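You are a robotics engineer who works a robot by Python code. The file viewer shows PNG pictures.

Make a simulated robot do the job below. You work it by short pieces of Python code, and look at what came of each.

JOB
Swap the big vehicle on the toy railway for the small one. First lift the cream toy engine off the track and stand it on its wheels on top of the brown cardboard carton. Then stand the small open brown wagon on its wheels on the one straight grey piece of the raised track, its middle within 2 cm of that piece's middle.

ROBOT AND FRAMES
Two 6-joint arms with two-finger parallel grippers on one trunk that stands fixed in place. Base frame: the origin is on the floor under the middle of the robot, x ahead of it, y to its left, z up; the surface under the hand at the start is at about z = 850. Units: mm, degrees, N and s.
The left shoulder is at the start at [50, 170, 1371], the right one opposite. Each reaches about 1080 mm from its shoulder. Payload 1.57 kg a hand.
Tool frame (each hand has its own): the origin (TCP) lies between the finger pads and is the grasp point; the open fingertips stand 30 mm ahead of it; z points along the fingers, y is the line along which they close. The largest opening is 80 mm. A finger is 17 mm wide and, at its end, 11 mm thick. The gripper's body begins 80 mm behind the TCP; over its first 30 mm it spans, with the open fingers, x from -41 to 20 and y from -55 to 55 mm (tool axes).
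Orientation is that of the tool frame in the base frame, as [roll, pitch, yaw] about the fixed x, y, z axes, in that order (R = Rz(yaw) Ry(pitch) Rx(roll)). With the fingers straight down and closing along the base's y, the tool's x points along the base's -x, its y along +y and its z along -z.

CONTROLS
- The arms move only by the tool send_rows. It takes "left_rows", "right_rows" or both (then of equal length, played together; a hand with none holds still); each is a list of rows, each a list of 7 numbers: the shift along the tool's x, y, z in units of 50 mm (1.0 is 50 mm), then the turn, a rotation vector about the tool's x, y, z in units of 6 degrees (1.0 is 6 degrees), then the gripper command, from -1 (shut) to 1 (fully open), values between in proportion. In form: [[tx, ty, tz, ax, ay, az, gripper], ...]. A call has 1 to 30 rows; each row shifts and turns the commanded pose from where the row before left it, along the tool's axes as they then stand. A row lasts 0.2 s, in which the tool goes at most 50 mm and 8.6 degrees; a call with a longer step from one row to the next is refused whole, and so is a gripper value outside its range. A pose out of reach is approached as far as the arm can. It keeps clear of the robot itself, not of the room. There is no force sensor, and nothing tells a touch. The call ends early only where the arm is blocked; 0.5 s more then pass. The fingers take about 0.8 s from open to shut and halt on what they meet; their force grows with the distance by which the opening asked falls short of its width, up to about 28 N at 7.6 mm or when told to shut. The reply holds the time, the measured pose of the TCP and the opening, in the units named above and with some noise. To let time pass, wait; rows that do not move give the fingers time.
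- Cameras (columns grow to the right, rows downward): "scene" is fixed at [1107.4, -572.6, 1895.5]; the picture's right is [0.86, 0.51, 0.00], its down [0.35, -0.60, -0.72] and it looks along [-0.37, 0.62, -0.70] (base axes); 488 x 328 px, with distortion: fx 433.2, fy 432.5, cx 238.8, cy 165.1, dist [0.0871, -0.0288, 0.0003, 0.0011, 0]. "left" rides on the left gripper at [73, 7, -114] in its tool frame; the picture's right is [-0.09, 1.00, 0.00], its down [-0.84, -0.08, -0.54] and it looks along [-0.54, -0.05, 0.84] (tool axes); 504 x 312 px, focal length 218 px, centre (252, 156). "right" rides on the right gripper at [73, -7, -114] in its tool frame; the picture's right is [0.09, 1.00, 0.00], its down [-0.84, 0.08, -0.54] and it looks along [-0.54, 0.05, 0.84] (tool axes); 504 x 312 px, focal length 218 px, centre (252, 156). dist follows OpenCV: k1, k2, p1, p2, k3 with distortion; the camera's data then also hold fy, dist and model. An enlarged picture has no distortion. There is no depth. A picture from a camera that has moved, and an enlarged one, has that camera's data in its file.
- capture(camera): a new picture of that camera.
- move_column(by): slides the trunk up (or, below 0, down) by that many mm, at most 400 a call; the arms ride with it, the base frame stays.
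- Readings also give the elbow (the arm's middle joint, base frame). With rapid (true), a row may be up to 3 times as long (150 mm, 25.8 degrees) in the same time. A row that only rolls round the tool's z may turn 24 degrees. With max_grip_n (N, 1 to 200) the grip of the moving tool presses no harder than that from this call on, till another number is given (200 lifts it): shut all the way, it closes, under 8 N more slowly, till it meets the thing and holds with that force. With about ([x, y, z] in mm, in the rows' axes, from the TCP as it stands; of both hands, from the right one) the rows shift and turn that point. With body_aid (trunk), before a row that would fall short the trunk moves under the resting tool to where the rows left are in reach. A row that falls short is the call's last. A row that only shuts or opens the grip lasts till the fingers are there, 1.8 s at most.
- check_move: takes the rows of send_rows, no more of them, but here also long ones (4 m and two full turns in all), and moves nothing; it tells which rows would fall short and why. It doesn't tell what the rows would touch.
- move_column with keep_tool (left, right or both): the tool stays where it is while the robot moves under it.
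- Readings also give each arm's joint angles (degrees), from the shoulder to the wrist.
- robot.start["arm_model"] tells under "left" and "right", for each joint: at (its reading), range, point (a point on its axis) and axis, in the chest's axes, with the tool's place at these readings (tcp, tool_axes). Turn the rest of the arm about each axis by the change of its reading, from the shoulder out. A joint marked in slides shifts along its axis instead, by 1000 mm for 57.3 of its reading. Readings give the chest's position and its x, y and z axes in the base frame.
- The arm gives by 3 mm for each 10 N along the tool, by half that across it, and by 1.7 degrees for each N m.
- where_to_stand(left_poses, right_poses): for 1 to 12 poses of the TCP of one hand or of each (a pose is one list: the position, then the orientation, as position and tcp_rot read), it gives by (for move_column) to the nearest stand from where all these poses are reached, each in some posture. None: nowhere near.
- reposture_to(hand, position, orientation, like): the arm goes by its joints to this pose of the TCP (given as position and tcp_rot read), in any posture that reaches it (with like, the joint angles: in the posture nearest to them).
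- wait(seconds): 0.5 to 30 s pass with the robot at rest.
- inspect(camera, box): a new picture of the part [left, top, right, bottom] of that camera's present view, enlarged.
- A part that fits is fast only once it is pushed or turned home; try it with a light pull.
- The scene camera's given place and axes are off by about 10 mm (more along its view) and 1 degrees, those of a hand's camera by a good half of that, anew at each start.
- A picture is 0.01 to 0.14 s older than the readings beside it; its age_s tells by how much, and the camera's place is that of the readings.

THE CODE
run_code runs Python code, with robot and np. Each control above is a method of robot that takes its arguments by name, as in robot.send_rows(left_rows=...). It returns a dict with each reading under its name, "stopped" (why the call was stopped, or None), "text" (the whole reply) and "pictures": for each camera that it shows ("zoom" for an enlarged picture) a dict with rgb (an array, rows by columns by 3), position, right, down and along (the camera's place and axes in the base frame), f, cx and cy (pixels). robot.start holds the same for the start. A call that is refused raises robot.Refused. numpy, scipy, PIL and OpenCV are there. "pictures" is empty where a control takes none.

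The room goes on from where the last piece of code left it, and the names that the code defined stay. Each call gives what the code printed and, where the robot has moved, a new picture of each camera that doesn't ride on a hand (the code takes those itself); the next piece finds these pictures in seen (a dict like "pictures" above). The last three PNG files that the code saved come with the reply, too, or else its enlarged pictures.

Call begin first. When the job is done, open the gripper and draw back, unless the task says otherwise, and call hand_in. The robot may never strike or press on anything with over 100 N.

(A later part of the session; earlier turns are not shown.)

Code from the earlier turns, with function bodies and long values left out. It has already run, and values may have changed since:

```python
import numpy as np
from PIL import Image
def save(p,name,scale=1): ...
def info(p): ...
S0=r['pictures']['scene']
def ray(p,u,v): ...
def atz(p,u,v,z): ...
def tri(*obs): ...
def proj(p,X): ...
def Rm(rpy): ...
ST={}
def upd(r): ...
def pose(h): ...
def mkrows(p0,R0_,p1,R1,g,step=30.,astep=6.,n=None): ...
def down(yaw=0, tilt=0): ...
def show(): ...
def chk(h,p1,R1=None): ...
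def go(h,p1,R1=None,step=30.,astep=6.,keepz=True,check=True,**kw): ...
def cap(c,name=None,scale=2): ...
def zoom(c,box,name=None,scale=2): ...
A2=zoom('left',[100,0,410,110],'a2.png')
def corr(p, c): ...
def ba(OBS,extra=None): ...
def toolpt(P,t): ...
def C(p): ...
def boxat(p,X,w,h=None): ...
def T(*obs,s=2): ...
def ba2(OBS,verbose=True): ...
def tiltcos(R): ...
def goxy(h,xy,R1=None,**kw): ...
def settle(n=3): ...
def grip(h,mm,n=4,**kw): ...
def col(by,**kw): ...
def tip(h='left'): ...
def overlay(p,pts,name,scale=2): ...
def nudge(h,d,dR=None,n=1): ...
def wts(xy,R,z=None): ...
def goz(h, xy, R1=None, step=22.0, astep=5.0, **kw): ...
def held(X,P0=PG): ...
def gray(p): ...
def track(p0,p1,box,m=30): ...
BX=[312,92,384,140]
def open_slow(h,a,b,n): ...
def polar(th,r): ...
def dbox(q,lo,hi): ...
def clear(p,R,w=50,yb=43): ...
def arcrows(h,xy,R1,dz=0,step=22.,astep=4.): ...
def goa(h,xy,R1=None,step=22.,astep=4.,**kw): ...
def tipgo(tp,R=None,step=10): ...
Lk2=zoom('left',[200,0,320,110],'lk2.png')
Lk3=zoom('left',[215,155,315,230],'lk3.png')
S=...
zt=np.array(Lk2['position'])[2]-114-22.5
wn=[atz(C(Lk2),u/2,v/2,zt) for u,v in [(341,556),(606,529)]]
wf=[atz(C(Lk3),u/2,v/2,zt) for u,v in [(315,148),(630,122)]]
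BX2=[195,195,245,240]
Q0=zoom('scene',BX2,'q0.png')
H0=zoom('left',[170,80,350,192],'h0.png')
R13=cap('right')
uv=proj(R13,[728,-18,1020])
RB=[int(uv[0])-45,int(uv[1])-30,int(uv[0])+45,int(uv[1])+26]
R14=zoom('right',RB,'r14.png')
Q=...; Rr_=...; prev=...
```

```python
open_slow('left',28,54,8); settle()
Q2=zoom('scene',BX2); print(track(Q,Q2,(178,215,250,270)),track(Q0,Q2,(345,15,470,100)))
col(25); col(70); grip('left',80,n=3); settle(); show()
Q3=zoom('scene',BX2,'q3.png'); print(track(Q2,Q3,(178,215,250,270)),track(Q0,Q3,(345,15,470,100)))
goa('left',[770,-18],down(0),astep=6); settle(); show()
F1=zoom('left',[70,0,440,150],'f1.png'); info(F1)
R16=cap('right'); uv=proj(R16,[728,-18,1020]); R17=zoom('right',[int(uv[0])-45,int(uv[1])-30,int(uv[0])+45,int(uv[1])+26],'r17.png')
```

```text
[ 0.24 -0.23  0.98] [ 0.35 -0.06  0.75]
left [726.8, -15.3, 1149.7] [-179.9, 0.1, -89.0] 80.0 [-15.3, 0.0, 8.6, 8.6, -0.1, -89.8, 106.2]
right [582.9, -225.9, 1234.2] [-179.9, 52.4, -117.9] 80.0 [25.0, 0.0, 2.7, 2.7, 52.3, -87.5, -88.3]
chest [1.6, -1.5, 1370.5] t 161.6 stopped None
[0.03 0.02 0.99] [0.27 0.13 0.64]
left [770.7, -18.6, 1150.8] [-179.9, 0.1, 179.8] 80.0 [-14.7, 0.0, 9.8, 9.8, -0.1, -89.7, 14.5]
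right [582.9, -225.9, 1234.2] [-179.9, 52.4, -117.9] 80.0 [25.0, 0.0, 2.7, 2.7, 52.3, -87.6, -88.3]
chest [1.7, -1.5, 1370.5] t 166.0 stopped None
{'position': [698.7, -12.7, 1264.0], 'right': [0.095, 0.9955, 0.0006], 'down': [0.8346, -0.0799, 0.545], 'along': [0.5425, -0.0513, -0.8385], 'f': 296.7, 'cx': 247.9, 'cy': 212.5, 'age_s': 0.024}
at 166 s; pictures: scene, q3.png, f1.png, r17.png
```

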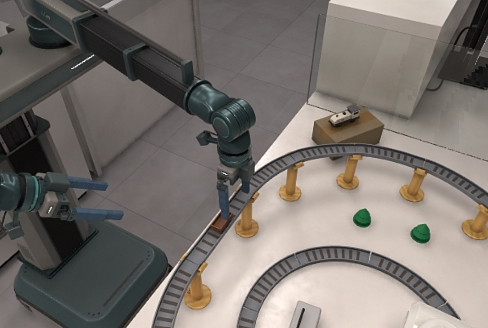

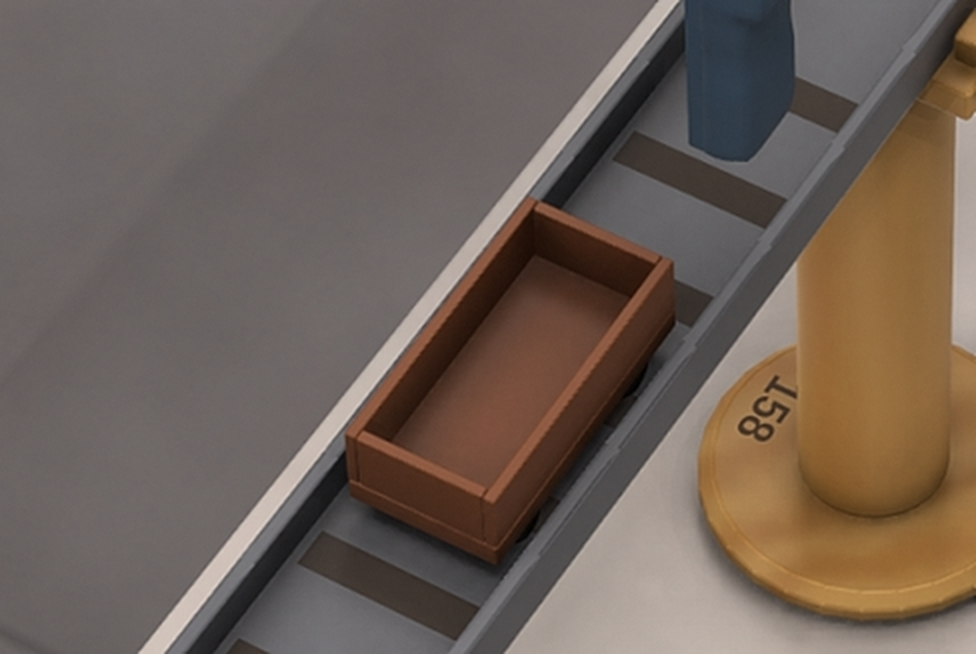

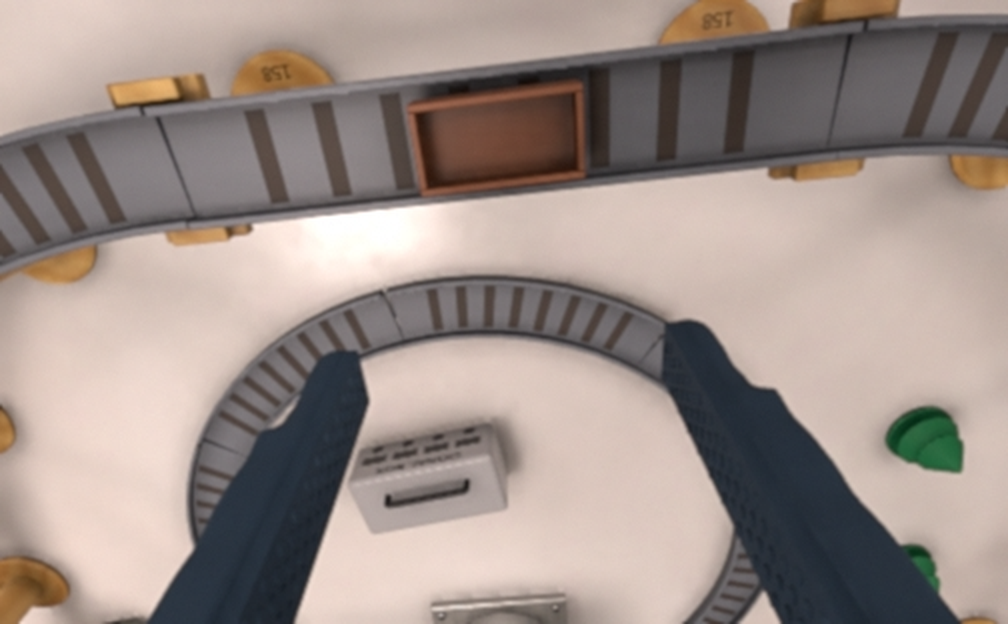

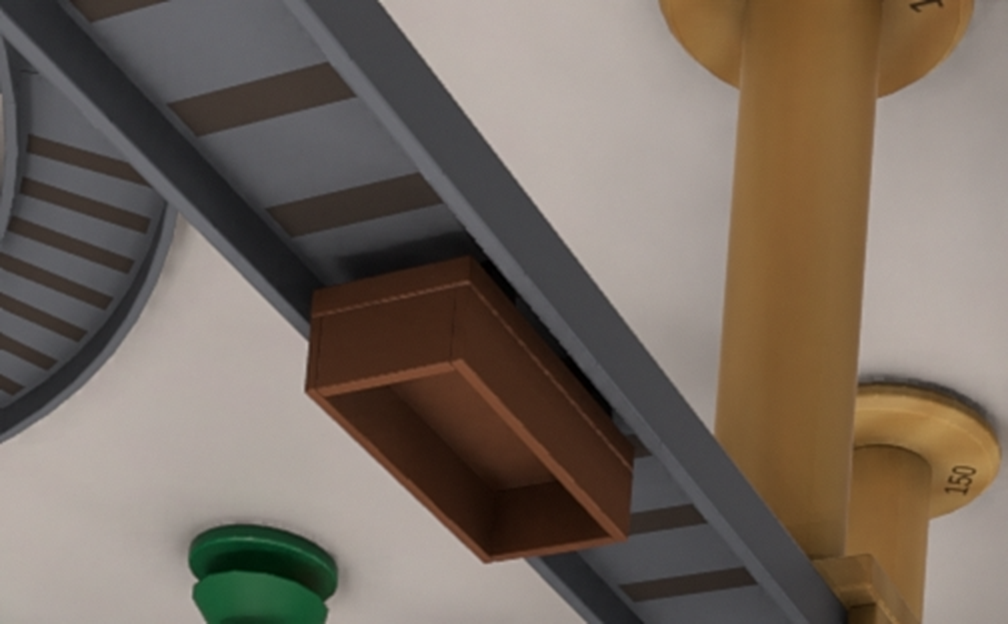

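```python
j=np.mean([atz(C(F1),u/2,v/2,1009) for u,v in [(158,117),(194,217),(850,36),(829,145)]],axis=0)
w=np.mean([atz(C(F1),u/2,v/2,1032) for u,v in [(408,106),(583,84),(585,178),(422,197)]],axis=0)
print('piece middle',j.round(1),'wagon',w.round(1),'offset',np.linalg.norm((j-w)[:2]).round(1))
goa('left',[540,230],down(0))
pr,Rr=pose('right'); wr=pr+Rr.apply([0,0,-220]); goa('right',wr[:2],down(62)); goa('right',[500,-380],down(0),astep=6)
upd(robot.wait(seconds=5)); show()
Q4=zoom('scene',BX2); print('wagon drift',track(Q3,Q4,(178,215,250,270)))
Q5=zoom('scene',BX,'q5.png')
SE=cap('scene')
a=np.asarray(S0['rgb']).astype(float);b=np.asarray(SE['rgb']).astype(float)
df=np.clip(np.abs(a-b)*3,0,255)
Image.fromarray(np.hstack([b,df]).astype(np.uint8)).resize((1464,492),Image.LANCZOS).save('diff.png')
SZ=zoom('scene',[170,90,440,290],'sz.png')
```

```text
piece middle [ 729.3  -19.  1009. ] wagon [ 730.1  -18.5 1032. ] offset 1.0
left [541.0, 229.7, 1149.1] [-179.9, 0.1, 179.8] 80.0 [7.1, 0.0, 2.6, 2.6, 0.0, -89.7, -7.2]
right [500.7, -378.5, 1149.1] [-179.8, 0.2, 180.0] 80.0 [24.8, 0.0, 2.7, 2.7, 0.0, -89.7, -24.9]
chest [1.4, 0.4, 1370.6] t 180.5 stopped None
wagon drift [ 0.02 -0.02  1.  ]
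at 181 s; pictures: scene, q5.png, diff.png, sz.png
```

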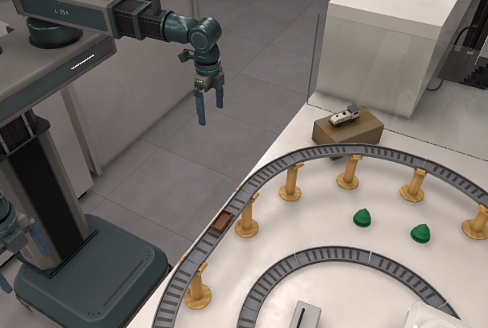

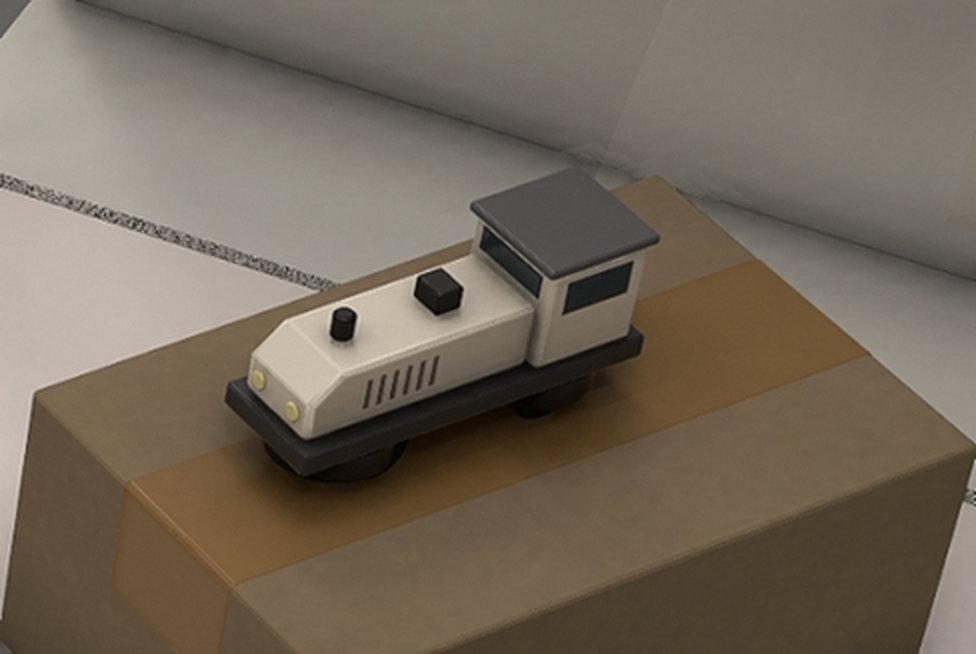

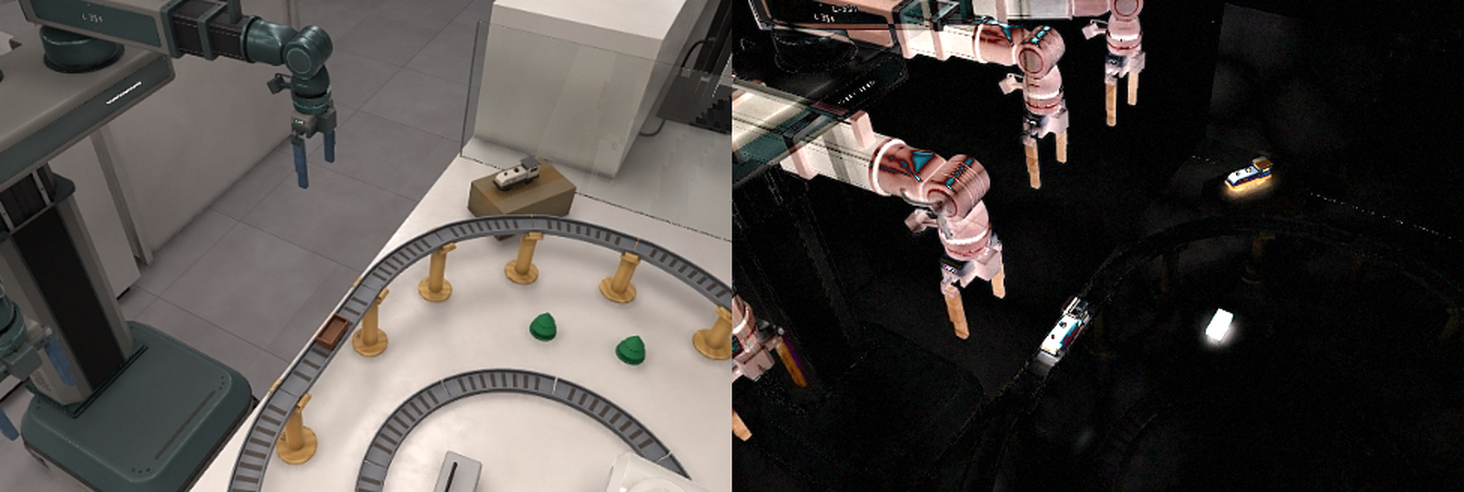

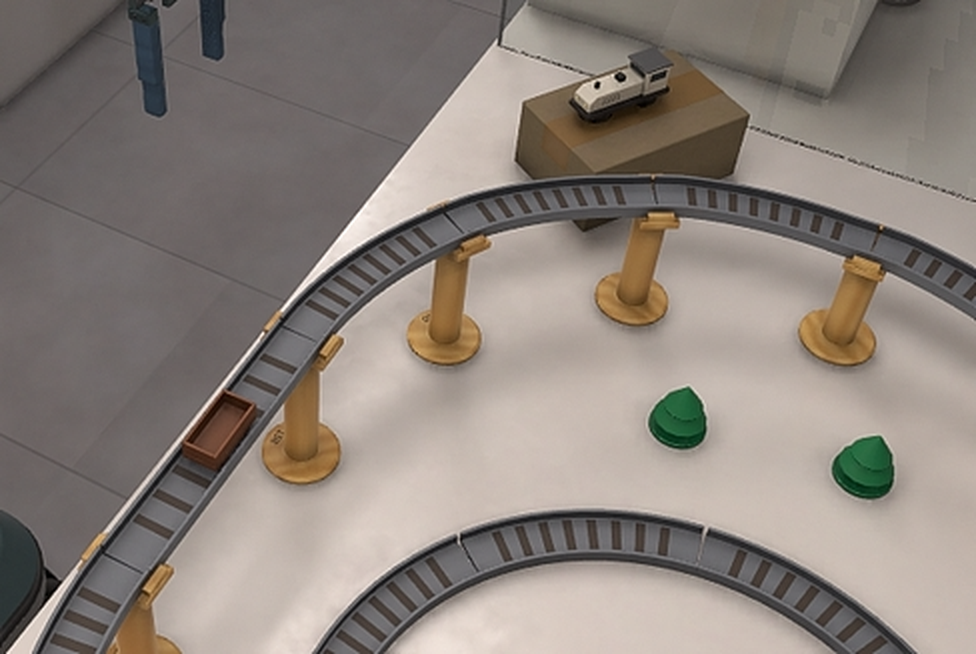

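Request:
hand_in()

```text
Handed in.
```

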